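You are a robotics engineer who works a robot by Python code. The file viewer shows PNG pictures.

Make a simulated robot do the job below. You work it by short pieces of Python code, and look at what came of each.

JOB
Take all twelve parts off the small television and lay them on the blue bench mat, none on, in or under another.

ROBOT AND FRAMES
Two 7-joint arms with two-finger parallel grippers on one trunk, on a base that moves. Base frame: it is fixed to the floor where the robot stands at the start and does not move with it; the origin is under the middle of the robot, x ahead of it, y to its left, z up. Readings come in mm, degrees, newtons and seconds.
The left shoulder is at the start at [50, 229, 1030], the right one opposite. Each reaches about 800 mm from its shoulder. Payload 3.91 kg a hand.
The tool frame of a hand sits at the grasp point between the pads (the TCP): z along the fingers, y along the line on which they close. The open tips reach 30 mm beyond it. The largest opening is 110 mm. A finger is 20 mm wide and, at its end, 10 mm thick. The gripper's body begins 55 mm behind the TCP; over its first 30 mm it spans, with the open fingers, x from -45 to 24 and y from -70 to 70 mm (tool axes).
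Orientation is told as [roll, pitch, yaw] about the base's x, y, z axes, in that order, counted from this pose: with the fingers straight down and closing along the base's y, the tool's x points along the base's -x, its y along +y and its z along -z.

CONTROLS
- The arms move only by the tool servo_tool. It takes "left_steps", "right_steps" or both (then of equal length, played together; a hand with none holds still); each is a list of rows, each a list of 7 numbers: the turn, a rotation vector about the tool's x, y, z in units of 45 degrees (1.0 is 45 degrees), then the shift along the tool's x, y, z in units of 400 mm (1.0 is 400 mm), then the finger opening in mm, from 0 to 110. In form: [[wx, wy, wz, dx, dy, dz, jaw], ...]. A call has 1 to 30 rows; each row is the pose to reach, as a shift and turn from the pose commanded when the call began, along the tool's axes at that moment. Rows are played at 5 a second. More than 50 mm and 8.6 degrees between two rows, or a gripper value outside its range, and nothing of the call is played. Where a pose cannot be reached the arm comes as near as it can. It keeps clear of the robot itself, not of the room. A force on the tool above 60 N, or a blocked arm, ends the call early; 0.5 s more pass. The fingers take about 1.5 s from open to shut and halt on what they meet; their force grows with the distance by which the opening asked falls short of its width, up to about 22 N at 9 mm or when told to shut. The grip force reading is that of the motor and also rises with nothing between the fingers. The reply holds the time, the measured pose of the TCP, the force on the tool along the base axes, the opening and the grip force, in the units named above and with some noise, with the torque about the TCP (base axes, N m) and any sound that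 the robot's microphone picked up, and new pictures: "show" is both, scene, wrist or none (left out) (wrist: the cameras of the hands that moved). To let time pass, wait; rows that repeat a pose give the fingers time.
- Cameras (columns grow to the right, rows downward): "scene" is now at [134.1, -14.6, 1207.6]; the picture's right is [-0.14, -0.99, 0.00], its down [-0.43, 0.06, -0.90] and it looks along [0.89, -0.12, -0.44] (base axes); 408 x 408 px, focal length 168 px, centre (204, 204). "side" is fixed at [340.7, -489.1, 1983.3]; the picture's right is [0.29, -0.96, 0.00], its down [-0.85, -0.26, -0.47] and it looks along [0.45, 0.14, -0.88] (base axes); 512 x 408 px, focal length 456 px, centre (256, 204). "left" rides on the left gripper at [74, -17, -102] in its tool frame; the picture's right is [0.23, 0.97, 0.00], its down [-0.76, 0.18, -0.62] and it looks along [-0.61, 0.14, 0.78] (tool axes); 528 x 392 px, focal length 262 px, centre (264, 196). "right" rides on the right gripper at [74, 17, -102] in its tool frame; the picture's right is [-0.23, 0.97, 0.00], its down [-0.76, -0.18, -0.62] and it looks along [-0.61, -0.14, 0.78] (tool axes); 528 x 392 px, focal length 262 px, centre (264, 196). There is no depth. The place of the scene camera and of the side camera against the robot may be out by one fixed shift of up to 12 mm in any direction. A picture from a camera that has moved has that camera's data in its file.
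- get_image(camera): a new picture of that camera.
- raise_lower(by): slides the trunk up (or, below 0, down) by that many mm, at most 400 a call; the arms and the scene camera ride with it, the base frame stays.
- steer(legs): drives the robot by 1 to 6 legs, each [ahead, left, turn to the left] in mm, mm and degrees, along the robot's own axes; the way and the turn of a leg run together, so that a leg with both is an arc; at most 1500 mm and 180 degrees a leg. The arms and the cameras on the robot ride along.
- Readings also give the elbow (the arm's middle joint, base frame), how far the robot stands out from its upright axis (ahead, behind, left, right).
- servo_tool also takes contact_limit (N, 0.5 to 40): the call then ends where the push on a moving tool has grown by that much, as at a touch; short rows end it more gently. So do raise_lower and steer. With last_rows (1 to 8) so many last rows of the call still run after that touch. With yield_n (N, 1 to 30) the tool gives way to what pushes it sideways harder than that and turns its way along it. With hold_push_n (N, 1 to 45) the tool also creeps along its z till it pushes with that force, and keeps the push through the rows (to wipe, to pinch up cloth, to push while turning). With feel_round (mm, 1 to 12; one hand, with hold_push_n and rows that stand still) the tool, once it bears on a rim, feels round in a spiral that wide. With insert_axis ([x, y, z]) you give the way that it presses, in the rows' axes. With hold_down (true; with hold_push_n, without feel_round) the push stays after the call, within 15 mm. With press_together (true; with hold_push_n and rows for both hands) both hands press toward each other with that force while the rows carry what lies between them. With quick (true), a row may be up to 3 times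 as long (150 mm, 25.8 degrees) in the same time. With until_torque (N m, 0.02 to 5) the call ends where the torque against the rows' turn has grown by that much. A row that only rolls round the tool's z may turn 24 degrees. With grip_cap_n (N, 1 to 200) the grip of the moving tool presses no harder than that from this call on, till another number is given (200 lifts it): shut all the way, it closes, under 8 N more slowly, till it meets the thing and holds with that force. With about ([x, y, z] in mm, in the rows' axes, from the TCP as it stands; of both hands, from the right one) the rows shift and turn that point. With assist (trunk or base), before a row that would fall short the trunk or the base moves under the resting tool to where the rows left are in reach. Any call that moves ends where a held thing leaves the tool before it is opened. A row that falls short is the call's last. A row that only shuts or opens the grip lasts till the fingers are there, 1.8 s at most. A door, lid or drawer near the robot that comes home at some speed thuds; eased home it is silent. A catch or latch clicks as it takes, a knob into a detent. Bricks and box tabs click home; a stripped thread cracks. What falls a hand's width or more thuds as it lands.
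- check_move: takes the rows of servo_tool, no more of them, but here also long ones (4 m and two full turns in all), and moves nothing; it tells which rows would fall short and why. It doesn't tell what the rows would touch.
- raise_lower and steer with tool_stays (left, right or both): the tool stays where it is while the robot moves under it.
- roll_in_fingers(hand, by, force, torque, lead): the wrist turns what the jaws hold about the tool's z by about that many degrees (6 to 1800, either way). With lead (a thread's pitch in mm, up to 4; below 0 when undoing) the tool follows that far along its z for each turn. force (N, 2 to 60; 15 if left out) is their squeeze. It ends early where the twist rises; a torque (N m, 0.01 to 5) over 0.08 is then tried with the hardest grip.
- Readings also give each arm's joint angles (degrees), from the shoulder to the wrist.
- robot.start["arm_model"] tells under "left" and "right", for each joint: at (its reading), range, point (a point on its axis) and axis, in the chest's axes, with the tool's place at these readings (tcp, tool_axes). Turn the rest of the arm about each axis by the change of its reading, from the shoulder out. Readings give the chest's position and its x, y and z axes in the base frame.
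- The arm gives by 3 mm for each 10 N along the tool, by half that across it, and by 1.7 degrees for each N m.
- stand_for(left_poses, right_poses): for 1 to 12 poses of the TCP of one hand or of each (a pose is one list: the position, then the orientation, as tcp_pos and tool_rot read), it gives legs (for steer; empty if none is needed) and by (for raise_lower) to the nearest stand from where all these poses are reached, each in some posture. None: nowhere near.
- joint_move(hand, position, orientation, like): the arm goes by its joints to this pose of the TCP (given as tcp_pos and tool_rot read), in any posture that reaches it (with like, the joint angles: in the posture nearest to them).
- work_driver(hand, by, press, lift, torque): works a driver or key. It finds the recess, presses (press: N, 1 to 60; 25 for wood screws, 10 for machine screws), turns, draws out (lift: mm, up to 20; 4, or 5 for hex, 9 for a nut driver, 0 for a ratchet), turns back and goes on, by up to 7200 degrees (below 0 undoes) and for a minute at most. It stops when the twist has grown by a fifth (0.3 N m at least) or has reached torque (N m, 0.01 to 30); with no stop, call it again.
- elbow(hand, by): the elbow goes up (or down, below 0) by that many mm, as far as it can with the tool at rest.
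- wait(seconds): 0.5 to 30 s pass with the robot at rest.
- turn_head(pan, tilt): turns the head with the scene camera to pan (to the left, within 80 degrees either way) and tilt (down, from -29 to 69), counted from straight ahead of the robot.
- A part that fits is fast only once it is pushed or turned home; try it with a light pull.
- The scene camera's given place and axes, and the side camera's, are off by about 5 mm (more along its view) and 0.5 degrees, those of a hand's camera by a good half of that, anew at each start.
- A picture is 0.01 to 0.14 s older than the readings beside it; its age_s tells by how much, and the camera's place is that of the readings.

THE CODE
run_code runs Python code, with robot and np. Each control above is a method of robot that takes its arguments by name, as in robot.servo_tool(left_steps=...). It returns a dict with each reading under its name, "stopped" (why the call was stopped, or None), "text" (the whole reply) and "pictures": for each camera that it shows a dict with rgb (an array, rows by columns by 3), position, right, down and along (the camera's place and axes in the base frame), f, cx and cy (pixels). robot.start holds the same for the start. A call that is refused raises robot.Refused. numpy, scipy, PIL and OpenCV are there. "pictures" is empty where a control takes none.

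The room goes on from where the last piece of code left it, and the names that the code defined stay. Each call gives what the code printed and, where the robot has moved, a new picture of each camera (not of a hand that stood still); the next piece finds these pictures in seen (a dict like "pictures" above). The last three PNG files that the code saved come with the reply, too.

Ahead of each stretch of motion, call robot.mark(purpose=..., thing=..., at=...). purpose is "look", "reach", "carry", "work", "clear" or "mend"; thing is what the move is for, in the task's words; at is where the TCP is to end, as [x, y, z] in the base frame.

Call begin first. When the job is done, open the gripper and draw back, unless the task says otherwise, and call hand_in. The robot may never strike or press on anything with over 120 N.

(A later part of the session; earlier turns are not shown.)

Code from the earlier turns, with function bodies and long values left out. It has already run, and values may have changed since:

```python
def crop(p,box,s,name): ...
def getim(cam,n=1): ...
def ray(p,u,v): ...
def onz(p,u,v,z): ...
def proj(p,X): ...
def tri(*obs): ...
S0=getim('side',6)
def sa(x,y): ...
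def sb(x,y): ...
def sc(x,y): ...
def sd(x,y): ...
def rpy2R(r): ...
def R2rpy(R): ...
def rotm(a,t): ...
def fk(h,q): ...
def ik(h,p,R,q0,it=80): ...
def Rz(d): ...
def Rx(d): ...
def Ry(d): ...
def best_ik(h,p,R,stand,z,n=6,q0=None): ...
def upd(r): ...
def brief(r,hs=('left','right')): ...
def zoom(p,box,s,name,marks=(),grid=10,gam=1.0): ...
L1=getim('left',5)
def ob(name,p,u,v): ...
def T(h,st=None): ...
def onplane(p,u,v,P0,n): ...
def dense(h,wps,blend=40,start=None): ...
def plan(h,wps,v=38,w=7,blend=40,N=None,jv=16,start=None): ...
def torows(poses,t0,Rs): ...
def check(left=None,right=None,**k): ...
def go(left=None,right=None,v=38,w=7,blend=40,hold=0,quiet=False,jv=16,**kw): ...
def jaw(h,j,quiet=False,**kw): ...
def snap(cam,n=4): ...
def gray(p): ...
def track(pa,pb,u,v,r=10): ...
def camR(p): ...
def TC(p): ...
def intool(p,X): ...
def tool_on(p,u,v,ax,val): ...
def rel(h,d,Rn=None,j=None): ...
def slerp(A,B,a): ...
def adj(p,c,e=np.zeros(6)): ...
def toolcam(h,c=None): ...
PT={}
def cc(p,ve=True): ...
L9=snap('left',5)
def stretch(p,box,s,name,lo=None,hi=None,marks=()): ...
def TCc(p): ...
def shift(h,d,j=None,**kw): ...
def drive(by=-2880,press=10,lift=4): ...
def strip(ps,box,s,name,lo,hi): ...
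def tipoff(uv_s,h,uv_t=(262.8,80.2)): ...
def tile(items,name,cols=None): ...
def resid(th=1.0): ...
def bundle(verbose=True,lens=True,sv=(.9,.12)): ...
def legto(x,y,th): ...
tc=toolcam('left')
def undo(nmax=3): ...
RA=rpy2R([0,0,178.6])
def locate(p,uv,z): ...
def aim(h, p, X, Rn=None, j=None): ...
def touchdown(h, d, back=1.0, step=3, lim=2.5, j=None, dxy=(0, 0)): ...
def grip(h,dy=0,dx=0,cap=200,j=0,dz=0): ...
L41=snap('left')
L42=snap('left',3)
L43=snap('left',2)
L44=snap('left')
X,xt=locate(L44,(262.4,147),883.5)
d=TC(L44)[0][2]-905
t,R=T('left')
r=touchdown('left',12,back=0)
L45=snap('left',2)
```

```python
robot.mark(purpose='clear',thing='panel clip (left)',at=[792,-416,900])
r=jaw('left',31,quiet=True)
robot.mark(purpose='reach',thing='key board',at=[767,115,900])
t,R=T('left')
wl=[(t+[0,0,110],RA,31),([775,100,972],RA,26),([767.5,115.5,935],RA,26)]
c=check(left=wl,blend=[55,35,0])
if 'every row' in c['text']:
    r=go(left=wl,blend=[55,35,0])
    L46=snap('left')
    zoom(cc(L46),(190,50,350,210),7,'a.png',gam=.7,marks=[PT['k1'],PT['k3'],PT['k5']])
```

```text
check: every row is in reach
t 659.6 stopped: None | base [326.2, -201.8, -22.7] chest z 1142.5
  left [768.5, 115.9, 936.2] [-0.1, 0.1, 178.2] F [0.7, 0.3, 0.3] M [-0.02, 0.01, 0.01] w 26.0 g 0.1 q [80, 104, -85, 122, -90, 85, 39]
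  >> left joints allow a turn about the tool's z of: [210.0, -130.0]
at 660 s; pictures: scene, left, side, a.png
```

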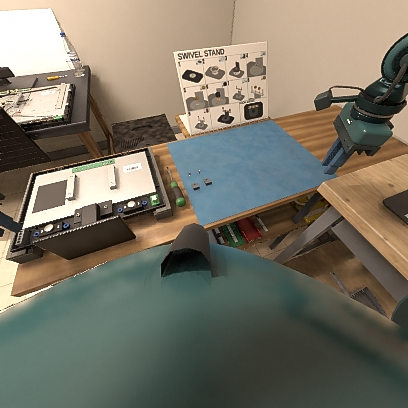

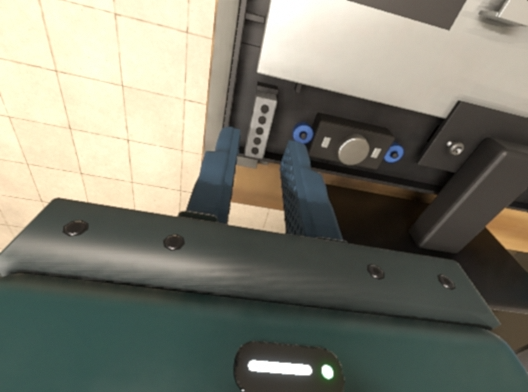

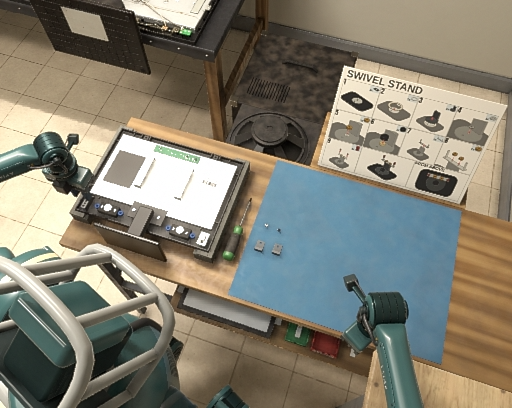

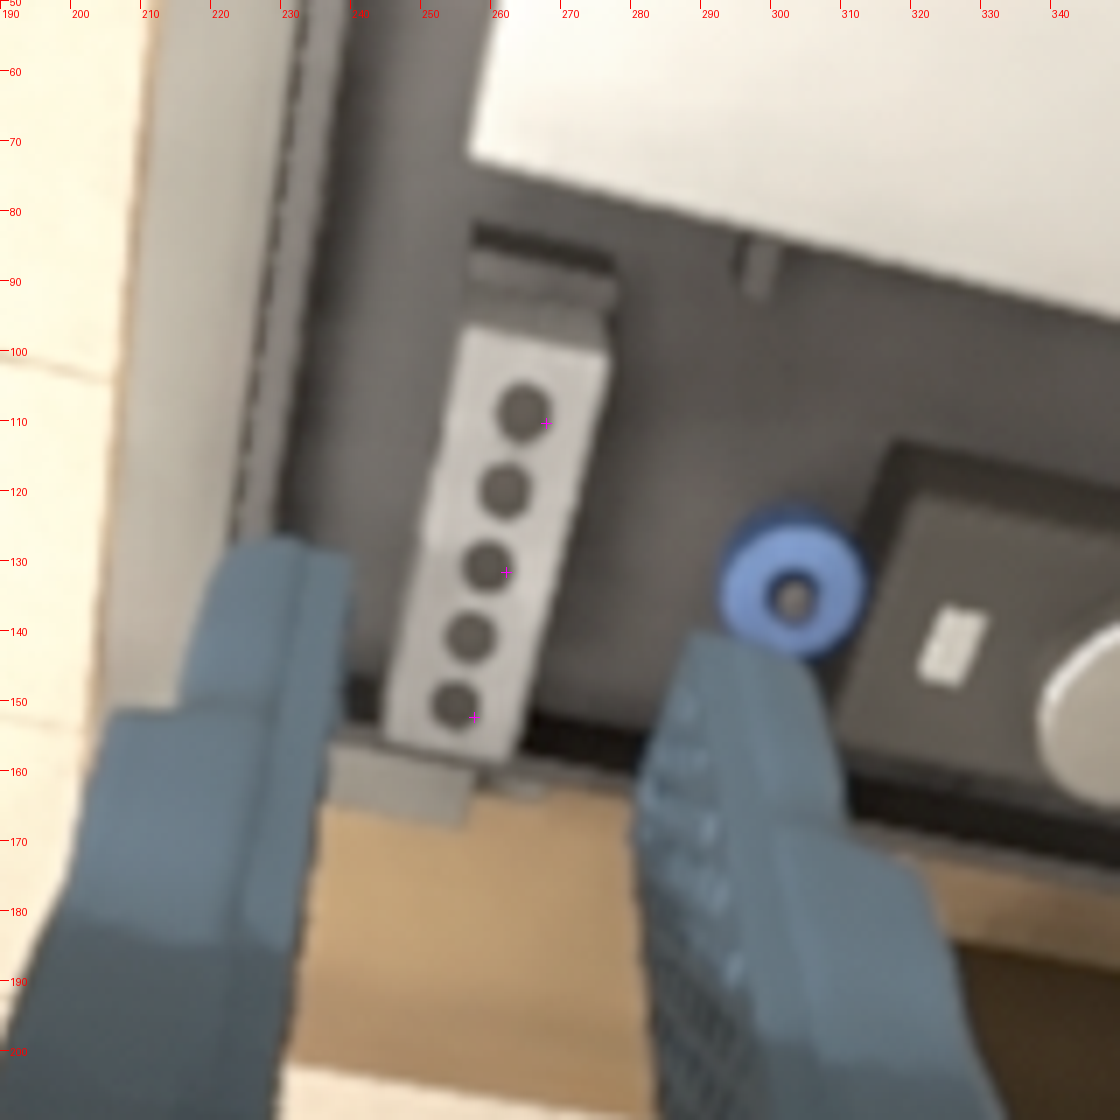

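```python
X,xt=locate(L46,(259.7,130.8),881);print(X,xt,TC(L46)[0])
print('width',np.linalg.norm(onz(cc(L46),256,96.5,881)-onz(cc(L46),277,100.5,881)),'rim',onz(cc(L46),231,110,866),'grommet',onz(cc(L46),292.7,133,874))
print(tri((cc(L46),259.7,130.8),(cc(L9),443.4,110.8),(cc(L1),343.2,127)))
d=TC(L46)[0][2]-900.5
r=touchdown('left',d,back=0,dxy=(xt[0]*.8,xt[1]*.7),step=5,lim=3,j=22)
L47=snap('left',3);print(TC(L47)[0]);zoom(cc(L47),(190,80,350,220),7,'a.png',gam=.7)
```

```text
[767.66 117.46 881.  ] [ 0.01 -1.03 55.5 ] [767.64 116.35 936.5 ]
width 12.87751006474618 rim [771.92 138.16 866.  ] grommet [767.24  94.51 874.  ]
(array([767.87, 116.83, 880.41]), [0.7, 0.2, 0.6])
t 661.5 stopped: None | base [326.2, -201.8, -22.7] chest z 1142.6
  left [768.4, 116.6, 899.6] [-0.1, 0.1, 178.2] F [0.5, -0.4, 0.4] M [0.0, -0.02, 0.01] w 21.9 g 0.1 q [76, 103, -89, 121, -94, 78, 40]
  >> left joints allow a turn about the tool's z of: [210.0, -130.0]
[768.94 117.19 898.64]
at 662 s; pictures: scene, left, side, a.png
```

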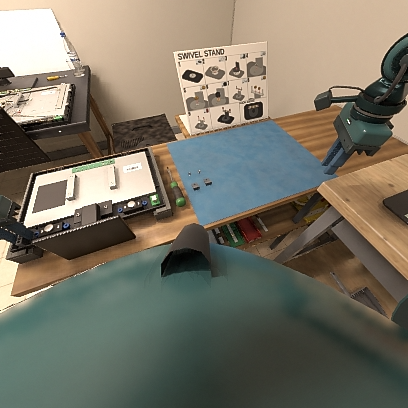

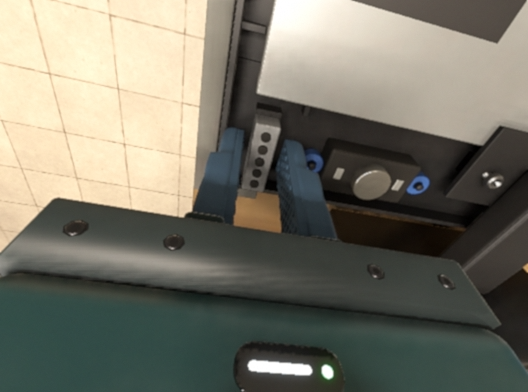

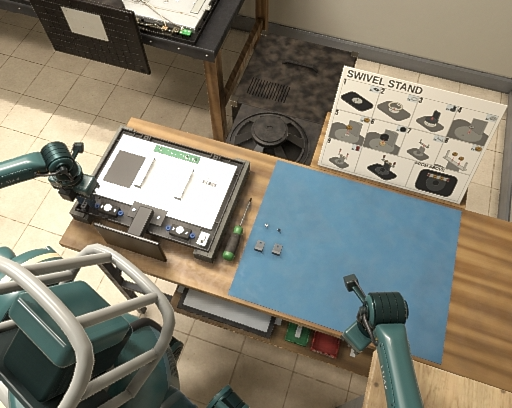

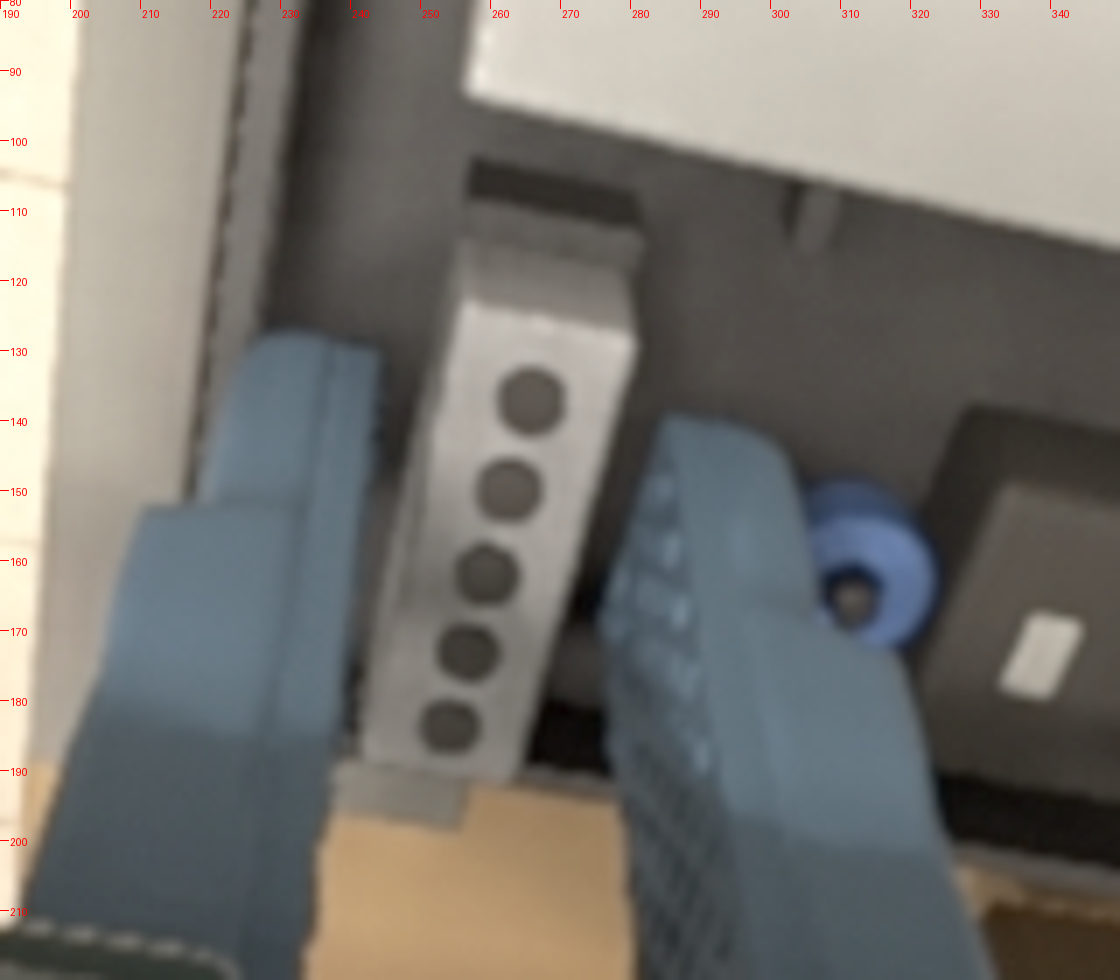

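```python
print(locate(L47,(259.6,162),880.5)[1])
r=grip('left',cap=200)
robot.mark(purpose='work',thing='key board',at=[768,117,925])
r=go(left=[rel('left',[0,0,-24])],v=4,contact_limit=15)
L48=snap('left',3);zoom(cc(L48),(190,60,350,220),6,'a.png',gam=.7)
```

```text
[-0.83 -0.53 18.14]
t 662.3 stopped: None | base [326.2, -201.8, -22.7] chest z 1142.6
  left [768.4, 116.7, 899.6] [-0.1, 0.1, 178.2] F [0.1, 0.7, 0.5] M [-0.03, -0.03, -0.02] w 11.8 g 22.1 q [76, 103, -89, 121, -94, 78, 40]
  >> left joints allow a turn about the tool's z of: [210.0, -130.0]
  >> heard: pop
t 664.4 stopped: None | base [326.2, -201.8, -22.7] chest z 1142.6
  left [769.6, 116.6, 923.4] [-0.1, 0.1, 178.2] F [1.1, -0.4, -1.0] M [-0.04, 0.0, 0.03] w 11.8 g 22.0 q [77, 104, -85, 121, -92, 82, 39]
  >> left joints allow a turn about the tool's z of: [210.0, -130.0]
at 664 s; pictures: scene, left, side, a.png
```

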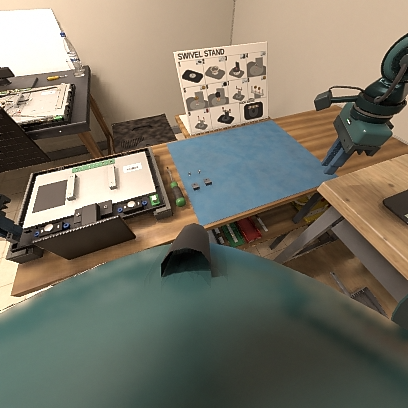

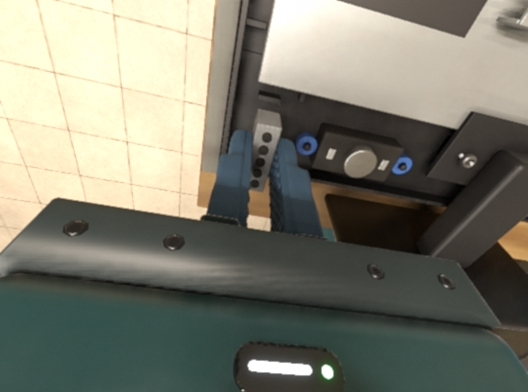

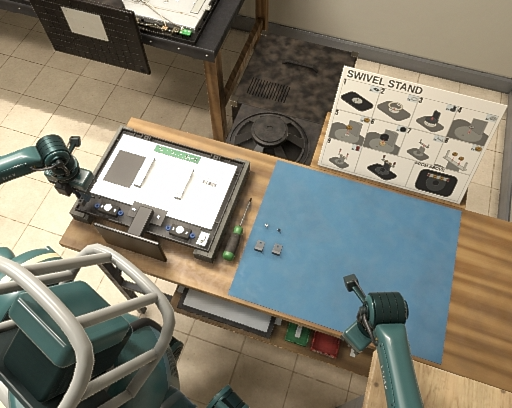

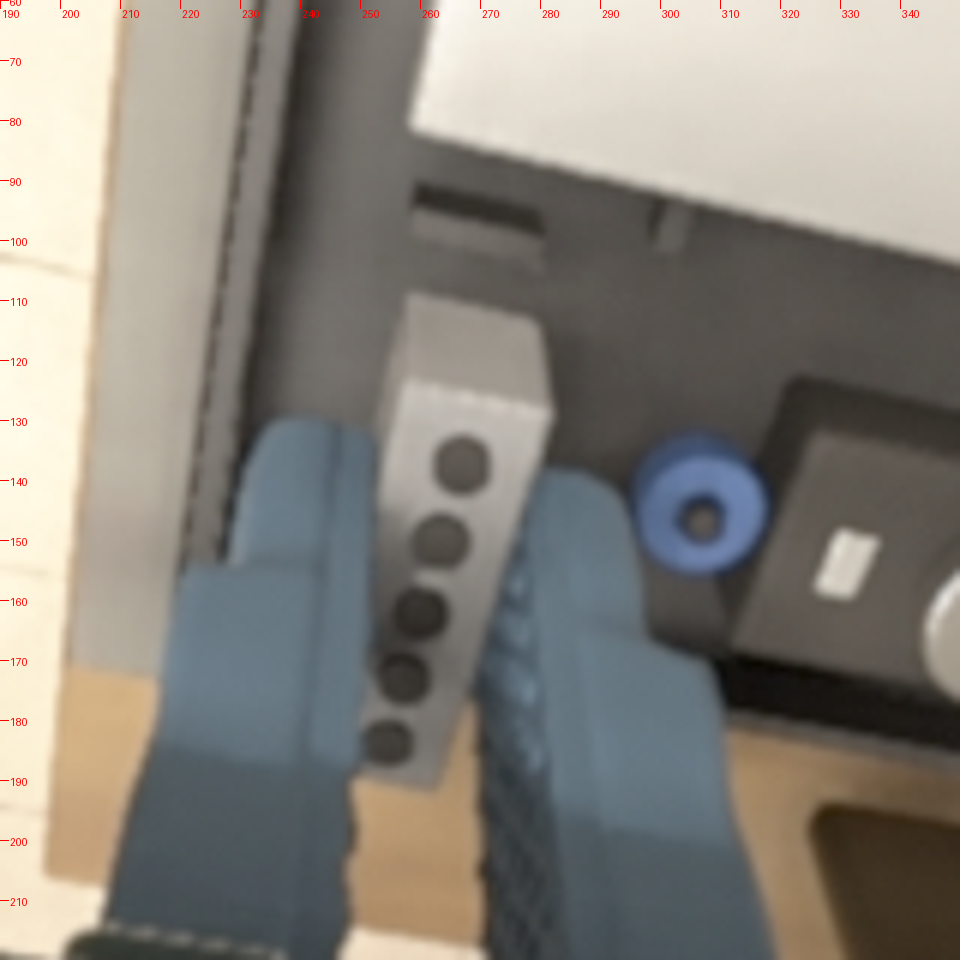

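```python
a=onz(tc,258,123.3,18);print(a,[onz(tc,258,109,z) for z in (36,40,44)])
robot.mark(purpose='carry',thing='key board',at=[700,-365,864])
t,R=T('left')
wl=[(t+[2,-10,45],RA,0),([765,-200,968],RA,0),([702,-360,935],RA,0),([700,-365,875],RA,0)]
c=check(left=wl,blend=[25,80,40,0])
assert 'every row' in c['text']
r=go(left=wl,blend=[25,80,40,0],quiet=True)
r=touchdown('left',20,back=0)
L49=snap('left',2);zoom(cc(L49),(120,0,400,230),4,'b.png',gam=.7)
```

```text
[20.51 -6.03 18.  ] [array([20.89, -6.39, 36.  ]), array([19.44, -6.13, 40.  ]), array([17.98, -5.88, 44.  ])]
check: every row is in reach
t 670.2 stopped: stopped in row 7 (left hand): the force on the tool changed by as much as was asked; the commanded pose now lies on the row's line, as far along as the tool got | base [326.2, -201.8, -22.7] chest z 1143.1
  left [702.1, -366.3, 862.3] [0.1, -0.2, 178.7] F [-0.3, -0.5, 0.6] M [0.01, 0.0, -0.02] w 11.8 g 22.2 q [78, 14, -93, 95, -102, 85, 103]
  >> left joints allow a turn about the tool's z of: [270.0, -70.0]
  >> stopped in row 7 (left hand): the force on the tool changed by as much as was asked; the commanded pose now lies on the row's line, as far along as the tool got
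at 670 s; pictures: scene, left, side, b.png
```

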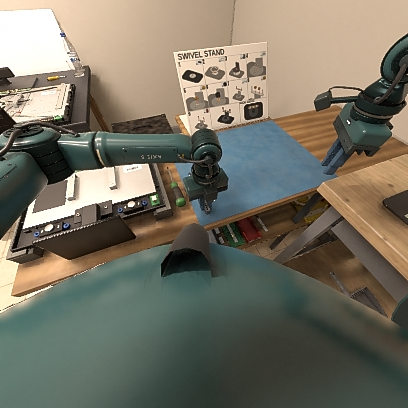

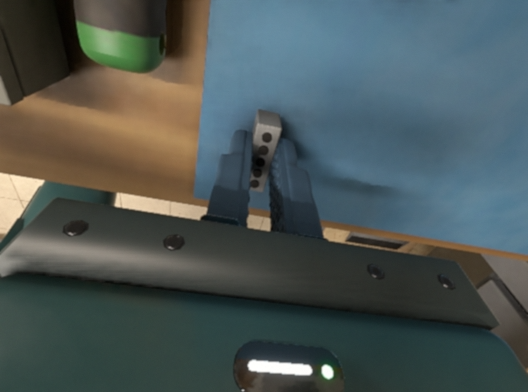

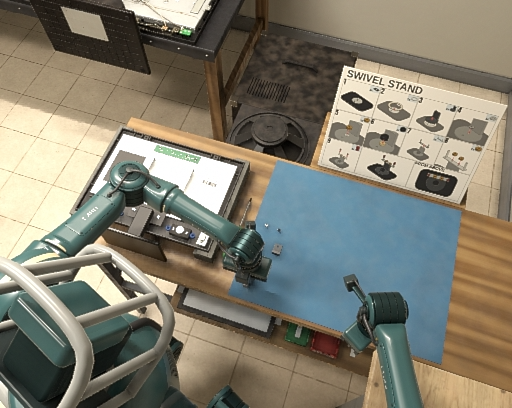

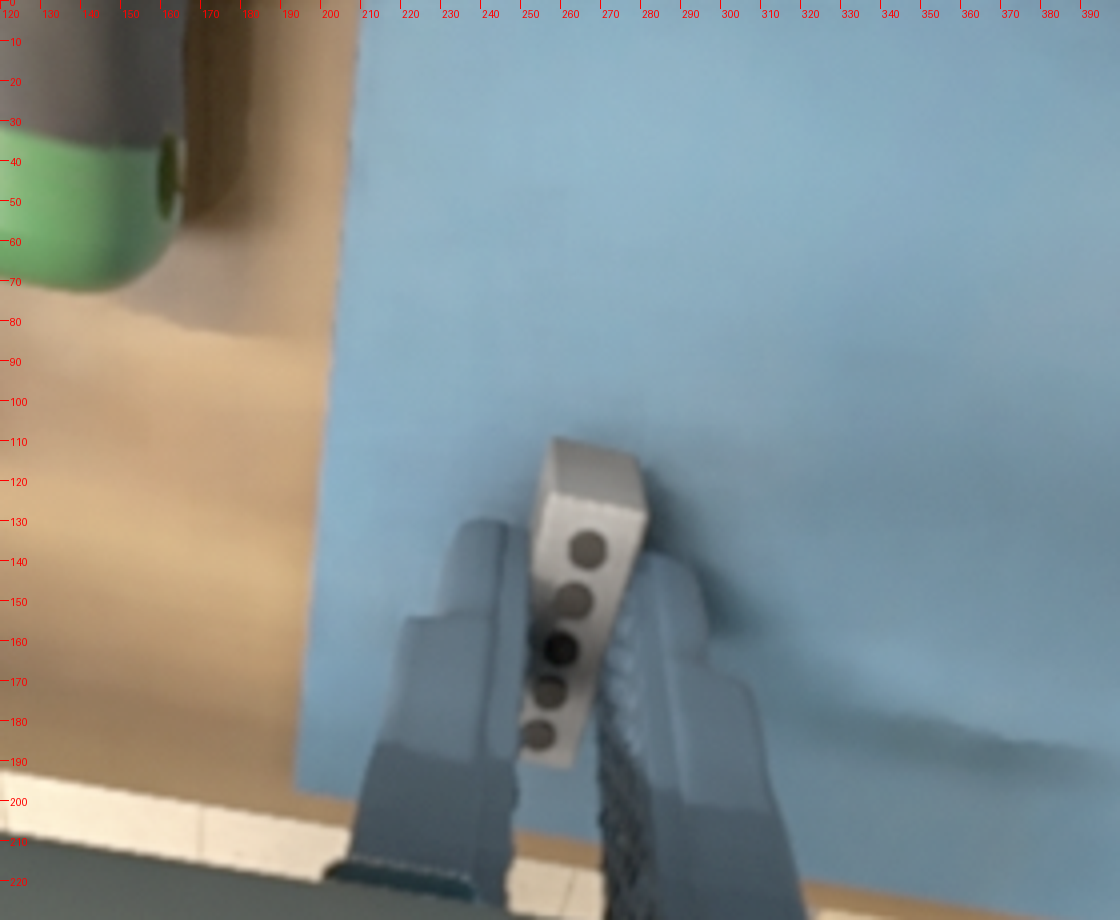

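```python
robot.mark(purpose='clear',thing='key board',at=[702,-366,910])
r=jaw('left',24,quiet=True)
robot.mark(purpose='reach',thing='speaker (left)',at=[765,50,898])
RB=rpy2R([0,0,88.6])
t,R=T('left')
wl=[(t+[0,0,75],RA,24),([768,-200,975],slerp(RA,RB,.4),30),([766,40,978],RB,36),([765.5,50,940],RB,36)]
c=check(left=wl,blend=[40,80,30,0])
if 'every row' in c['text']:
    r=go(left=wl,blend=[40,80,30,0])
    L50=snap('left')
    zoom(cc(L50),(180,40,350,210),7,'a.png',gam=.7,marks=[PT[k] for k in('magL','gLi','gLo','tabLi','tabLo')])
```

```text
check: every row is in reach
t 674.9 stopped: None | base [326.2, -201.8, -22.7] chest z 1143.1
  left [764.7, 52.7, 938.6] [-0.1, 0.3, 88.8] F [0.1, -1.1, 0.9] M [0.02, -0.03, 0.0] w 35.8 g 0.1 q [78, 96, -82, 127, -91, 86, -38]
  >> left joints allow a turn about the tool's z of: [130.0, -210.0]
at 675 s; pictures: scene, left, side, a.png
```

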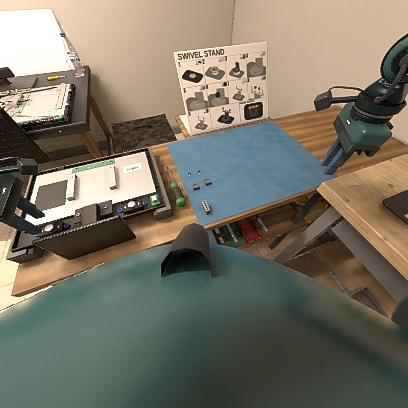

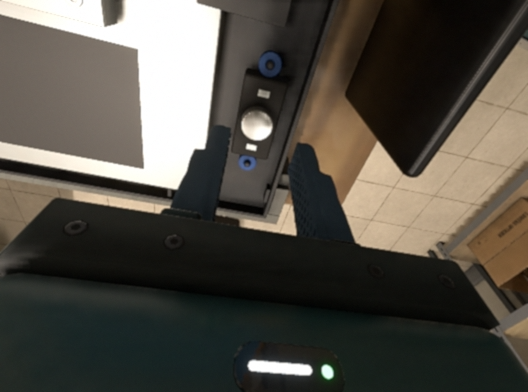

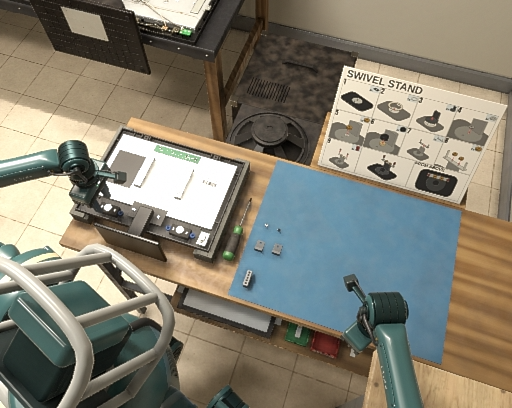

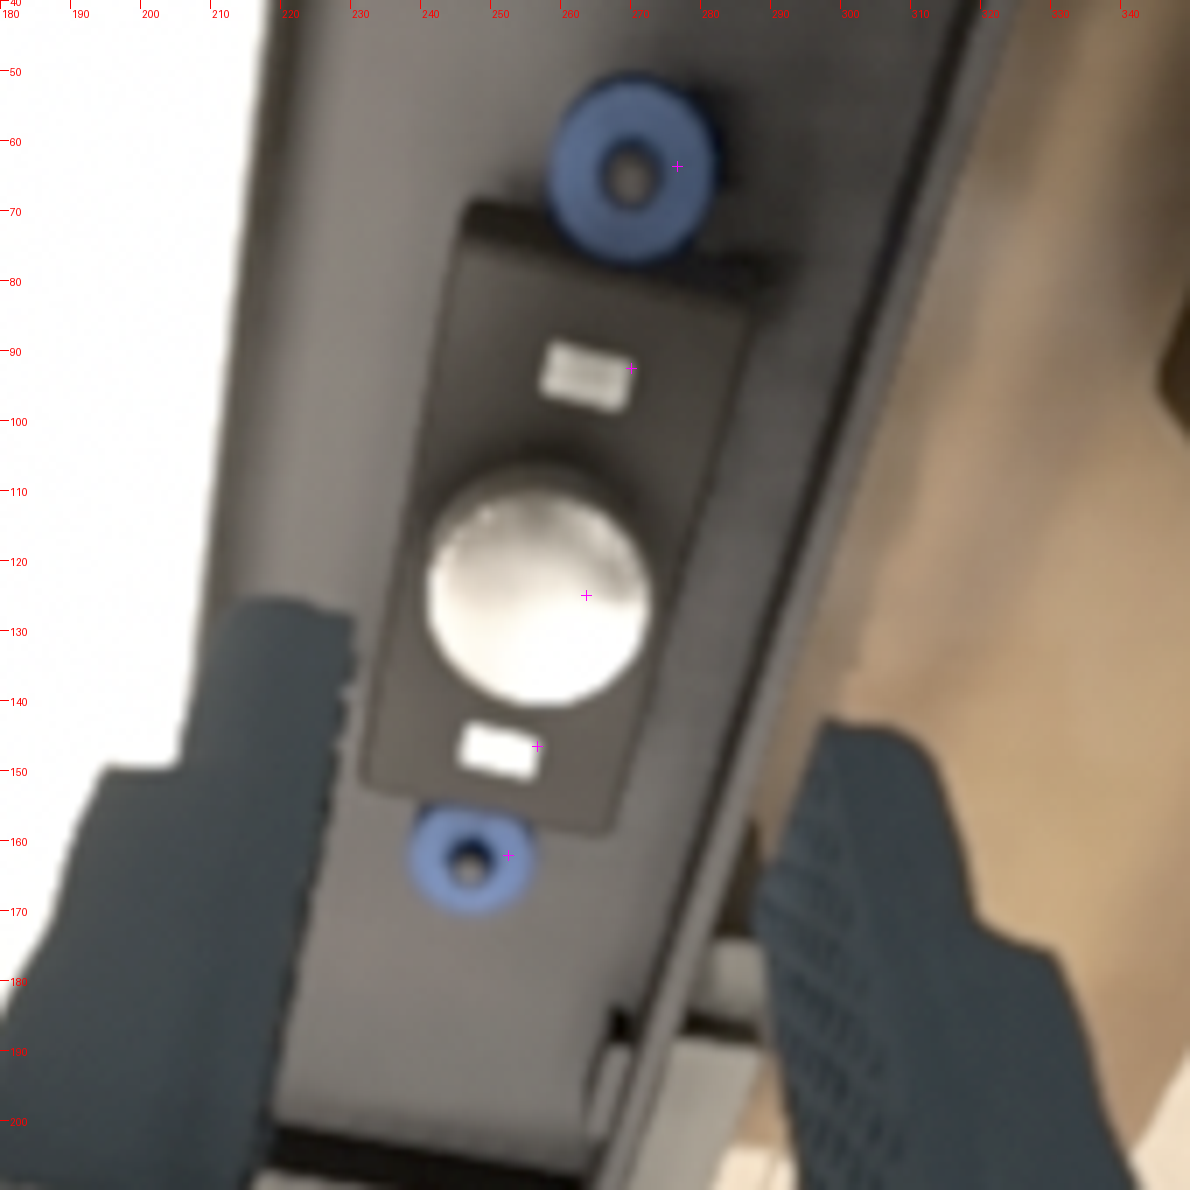

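```python
S50=snap('side',6)
for n,(u,v) in dict(spkR=(180,230),ir=(202,238),standscr=(158,217),cradleFR=(245,163),cradleNR=(205,255),label=(209,183)).items():
    try: print(n,track(S0,S50,u,v,7))
    except Exception as e: print(n,'fail')
for n,uv in dict(gLi=(270.3,64.7),gLo=(247.3,162.4),tabLi=(263.9,93.7),tabLo=(251.4,147.2),magL=(257,125.3)).items():
    print(n,onz(cc(L50),*uv,PT[n][2])-PT[n])
X,xt=locate(L50,(257,125.3),884);print(X,xt,TC(L50)[0],T('left')[0],R2rpy(TC(L50)[1]))
print('body',[locate(L50,uv,877.5)[1] for uv in [(245.5,74),(287.5,83.5),(231.5,152.3),(267,159.5)]])
print('panel edge',locate(L50,(210,110),872.5)[1],'rim',locate(L50,(297,110),866)[1],locate(L50,(301,110),866)[1])
```

```text
spkR [ 0.13 -0.2 ]
ir [ 0.03 -0.01]
standscr [-0.02 -0.33]
cradleFR [ 0.04 -0.06]
cradleNR [ 0.04 -0.06]
label [0.12 0.03]
gLi [3.65 1.3  0.  ]
gLo [3.89 1.02 0.  ]
tabLi [3.65 1.38 0.  ]
tabLo [3.63 1.23 0.  ]
magL [4.18 1.02 0.  ]
[769.49  51.15 884.  ] [ 3.29 -3.53 55.54] [765.96  54.71 939.53] [764.7  52.7 938.6] [-0.08  0.19 88.75]
body [array([ 30.23, -16.38,  62.15]), array([30.67,  9.38, 62.12]), array([-23.48, -16.6 ,  61.97]), array([-23.55,   9.57,  61.93])]
panel edge [  1.8  -35.28  67.08] rim [12.59 22.32 73.54] [13.21 25.   73.54]
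at 675 s; pictures: none, as the robot has not moved
```

```python
r=touchdown('left',41.5,back=0,dxy=(3.0,-3.0),step=5,lim=3,j=35)
L51=snap('left',3);print(TC(L51)[0]);zoom(cc(L51),(180,60,350,220),6,'a.png',gam=.7)
```

```text
t 677.5 stopped: stopped in row 9 (left hand): the force on the tool changed by as much as was asked; the commanded pose now lies on the row's line, as far along as the tool got | base [326.2, -201.8, -22.7] chest z 1143.0
  left [766.5, 47.8, 901.0] [-0.1, 0.3, 88.8] F [0.4, 0.8, 2.1] M [0.03, 0.01, -0.03] w 35.3 g 0.0 q [74, 94, -86, 125, -96, 80, -36]
  >> left joints allow a turn about the tool's z of: [130.0, -200.0]
  >> stopped in row 9 (left hand): the force on the tool changed by as much as was asked; the commanded pose now lies on the row's line, as far along as the tool got
[767.58  48.95 901.19]
at 677 s; pictures: scene, left, side, a.png
```

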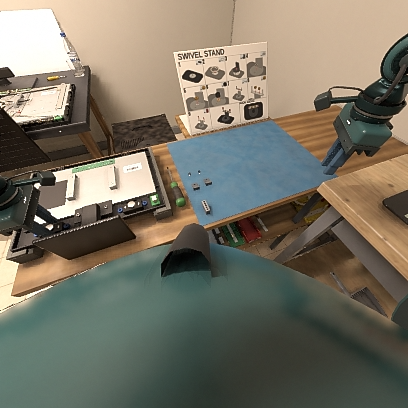

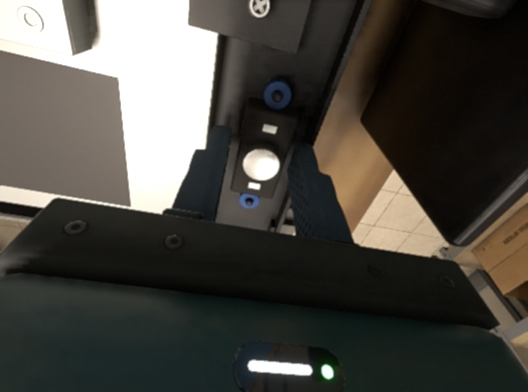

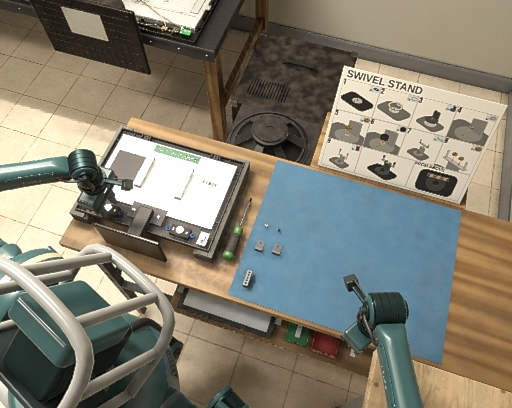

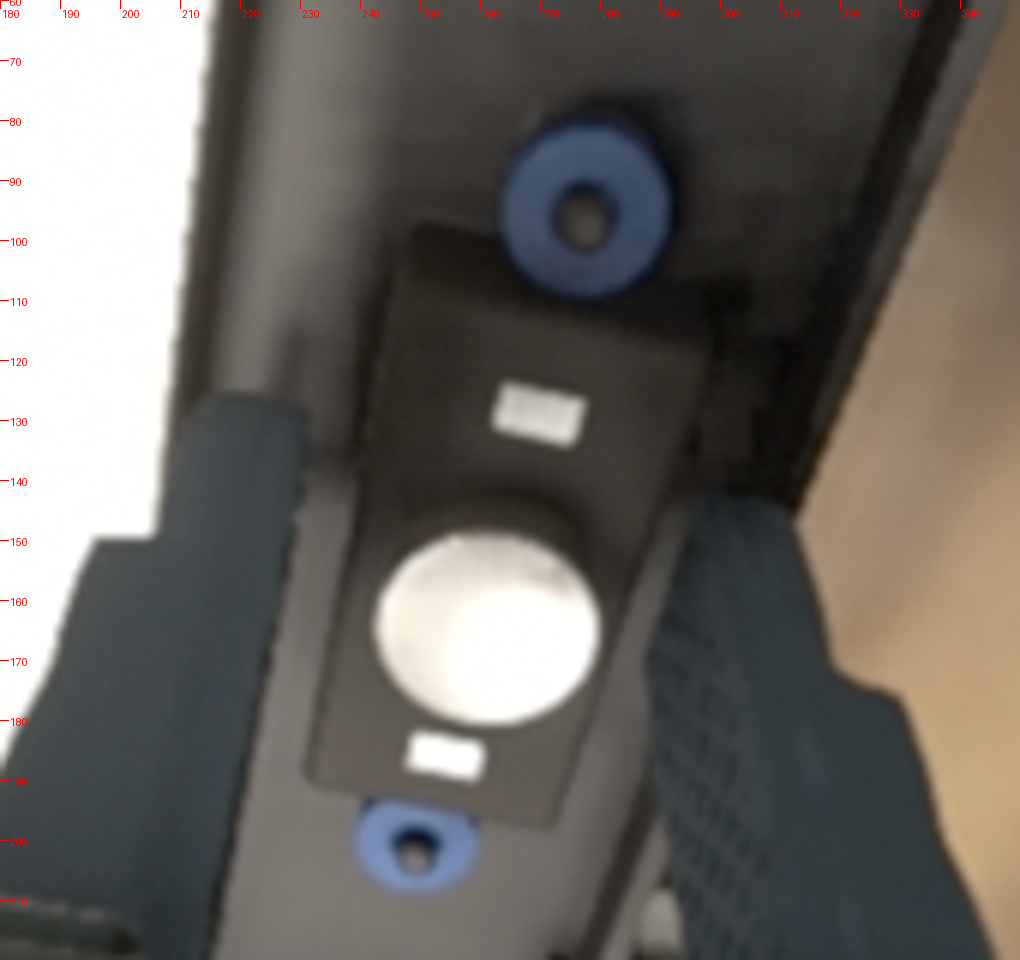

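```python
for a,b in [((263.9,93.7),(269.8,128.8)),((251.4,147.2),(254.4,186))]:
    X,e=tri((cc(L50),*a),(cc(L51),*b));print(X,e,intool(L51,X))
print('width at z 22,24,26',[np.linalg.norm(onz(tc,231,190.3,z)-onz(tc,272.3,198,z)) for z in (22,24,26)],locate(L51,(261,164.5),884)[1])
r=grip('left',cap=200,dz=-0.4)
robot.mark(purpose='work',thing='speaker (left)',at=[767,49,925])
r=go(left=[rel('left',[0,0,-22])],v=4,contact_limit=18)
L52=snap('left',3);zoom(cc(L52),(180,60,350,220),6,'a.png',gam=.7)
```

```text
[767.86  31.3  881.07] [1.2, 1.2] [17.64 -0.58 20.11]
[768.75  69.57 878.99] [1.3, 1.3] [-20.64  -0.72  22.2 ]
width at z 22,24,26 [np.float64(25.881990068802285), np.float64(26.29128377948164), np.float64(26.700577490160992)] [-1.63  0.43 17.18]
t 678.1 stopped: None | base [326.1, -201.8, -22.7] chest z 1143.1
  left [767.3, 48.3, 901.2] [0.0, 0.2, 88.8] F [-1.9, -0.1, 0.1] M [0.01, 0.07, -0.01] w 26.9 g 21.9 q [74, 94, -86, 125, -96, 80, -36]
  >> left joints allow a turn about the tool's z of: [130.0, -200.0]
t 679.9 stopped: None | base [326.2, -201.8, -22.7] chest z 1143.1
  left [767.7, 46.3, 923.3] [-0.2, 0.2, 88.9] F [-1.0, 0.8, -0.7] M [0.05, -0.04, -0.02] w 27.2 g 22.1 q [76, 94, -82, 126, -93, 84, -37]
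  >> left joints allow a turn about the tool's z of: [130.0, -200.0]
  >> heard: pop
at 680 s; pictures: scene, left, side, a.png
```

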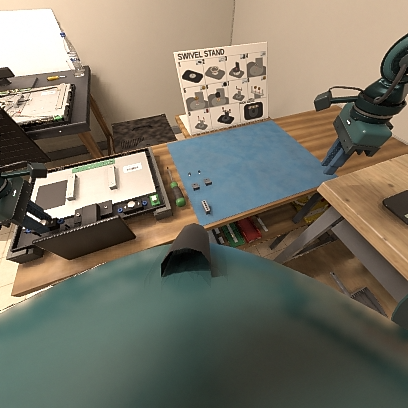

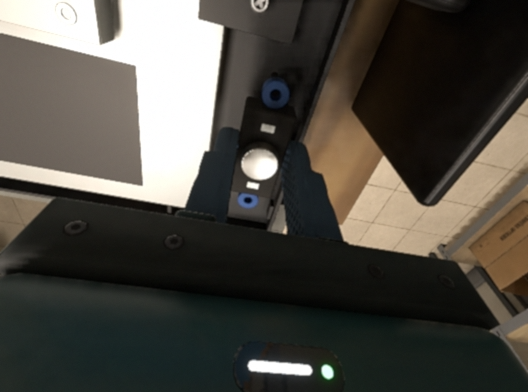

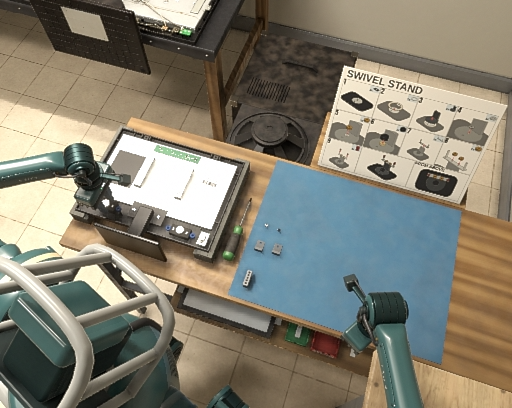

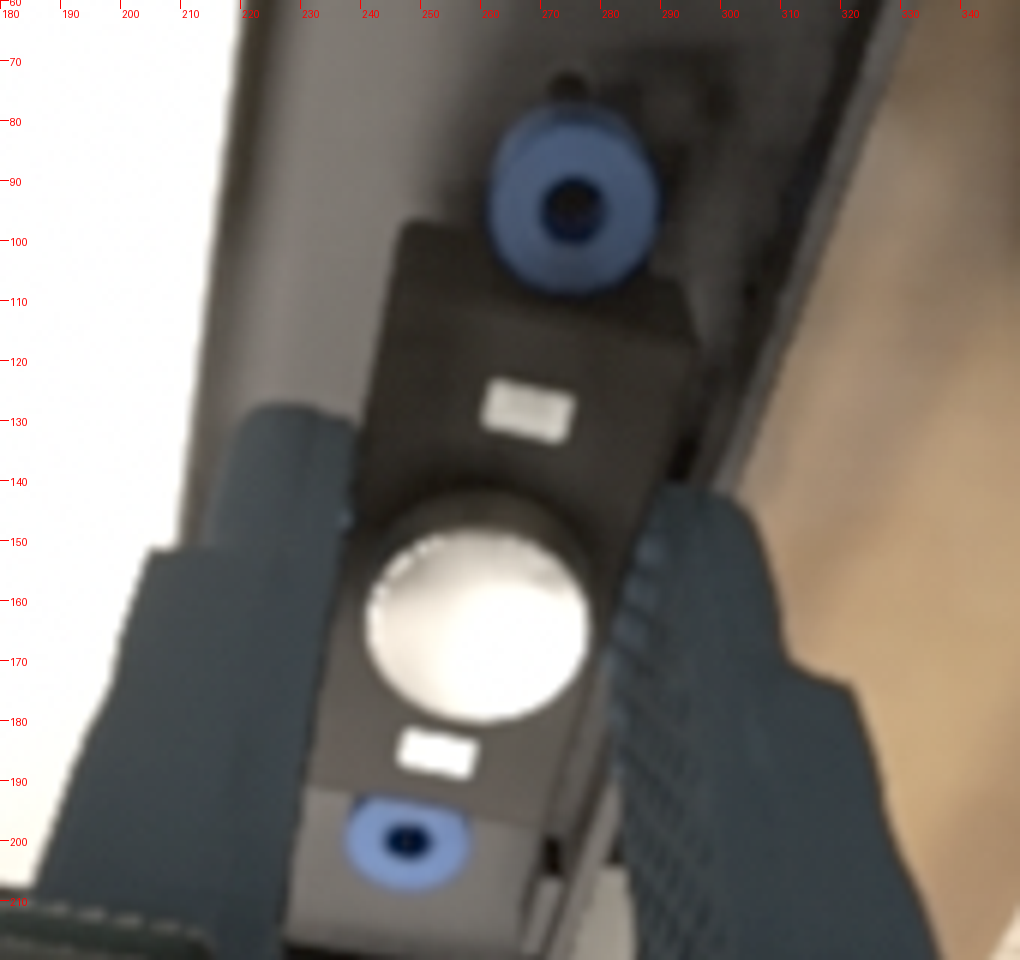

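```python
robot.mark(purpose='carry',thing='speaker (left)',at=[712,-408,865])
RC_=rpy2R([0,0,-1.4])
t,R=T('left')
wl=[(t+[2,-5,55],RB,0),([768,-190,978],slerp(RB,RC_,.35),0),([715,-400,945],RC_,0),([712,-408,876],RC_,0)]
c=check(left=wl,blend=[25,80,40,0])
assert 'every row' in c['text']
r=go(left=wl,blend=[25,80,40,0],quiet=True)
r=touchdown('left',20,back=0)
L53=snap('left',2);zoom(cc(L53),(120,0,400,230),4,'b.png',gam=.7)
```

```text
check: every row is in reach
t 686.0 stopped: stopped in row 6 (left hand): the force on the tool changed by as much as was asked; the commanded pose now lies on the row's line, as far along as the tool got | base [326.2, -201.8, -22.7] chest z 1145.6
  left [709.6, -406.2, 864.5] [0.2, -0.1, -1.6] F [-0.1, -0.4, 0.4] M [-0.01, 0.03, 0.01] w 27.2 g 22.0 q [77, 7, -90, 84, -103, 87, -81]
  >> left joints allow a turn about the tool's z of: [90.0, -270.0]
  >> stopped in row 6 (left hand): the force on the tool changed by as much as was asked; the commanded pose now lies on the row's line, as far along as the tool got
at 686 s; pictures: scene, left, side, b.png
```

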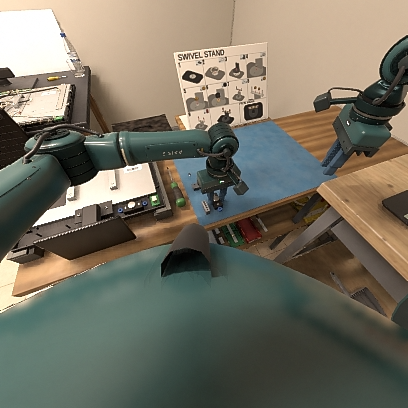

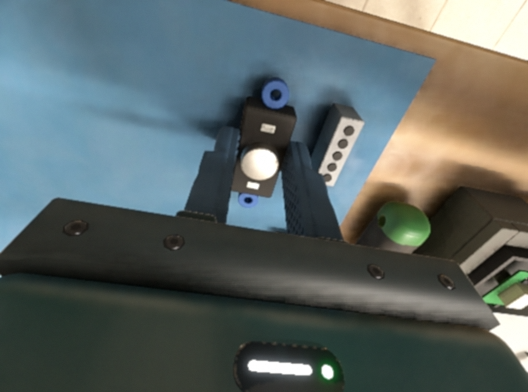

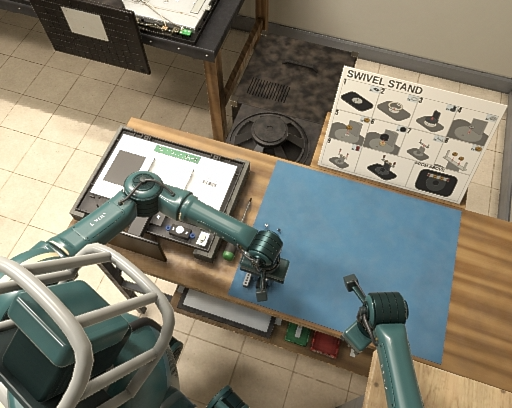

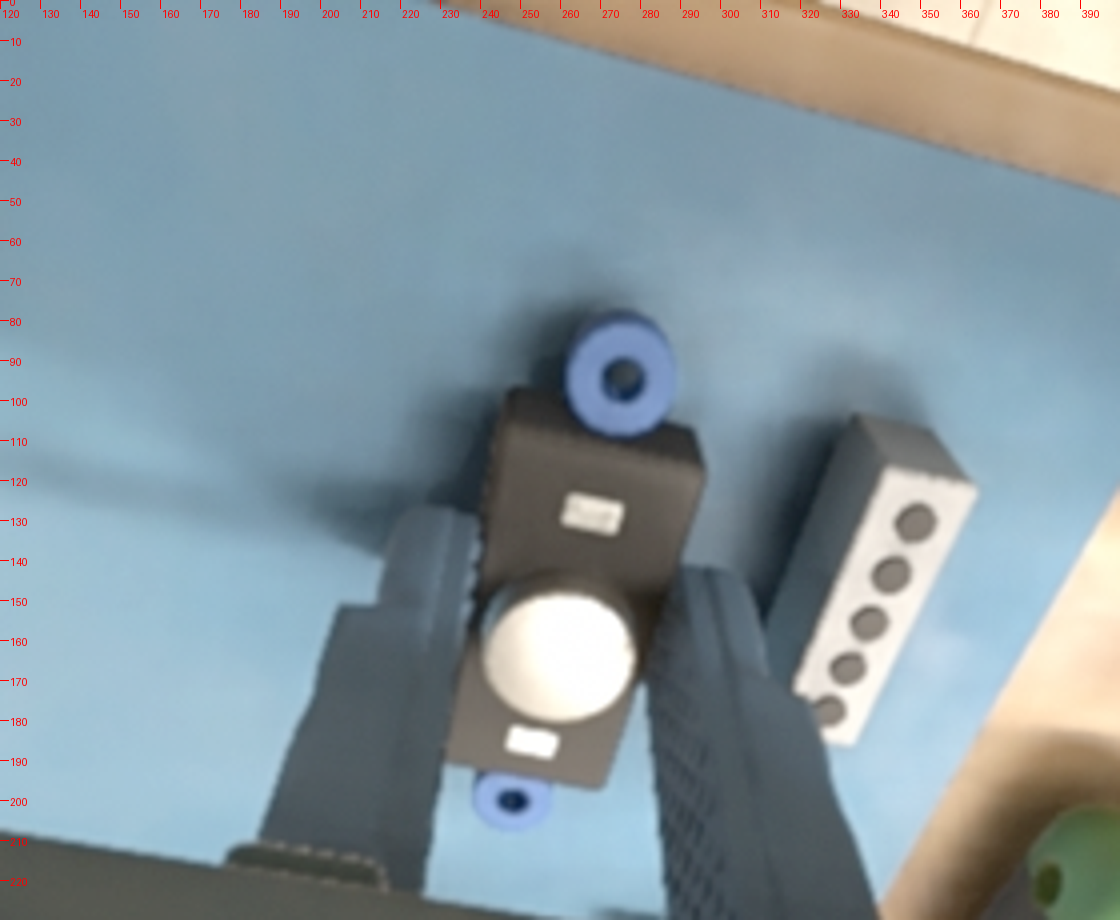

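```python
robot.mark(purpose='clear',thing='speaker (left)',at=[710,-406,910])
r=jaw('left',35,quiet=True)
robot.mark(purpose='reach',thing='speaker (right)',at=[760,-159,901])
t,R=T('left')
wl=[(t+[0,0,85],RC_,35),([760,-170,972],RB,35),([761,-158.7,938],RB,35)]
c=check(left=wl,blend=[40,30,0])
assert 'every row' in c['text']
r=go(left=wl,blend=[40,30,0])
L54=snap('left')
zoom(cc(L54),(180,0,350,210),6,'a.png',gam=.7,marks=[PT[k] for k in('magR','gRi','gRo','tabRi','tabRo')])
```

```text
check: every row is in reach
t 690.6 stopped: None | base [326.2, -201.8, -22.7] chest z 1145.7
  left [760.1, -158.0, 938.2] [0.3, 0.3, 88.6] F [-0.6, 0.1, 0.3] M [0.01, 0.0, 0.0] w 35.0 g 0.0 q [77, 55, -79, 121, -96, 94, -4]
  >> left joints allow a turn about the tool's z of: [170.0, -170.0]
at 691 s; pictures: scene, left, side, a.png
```

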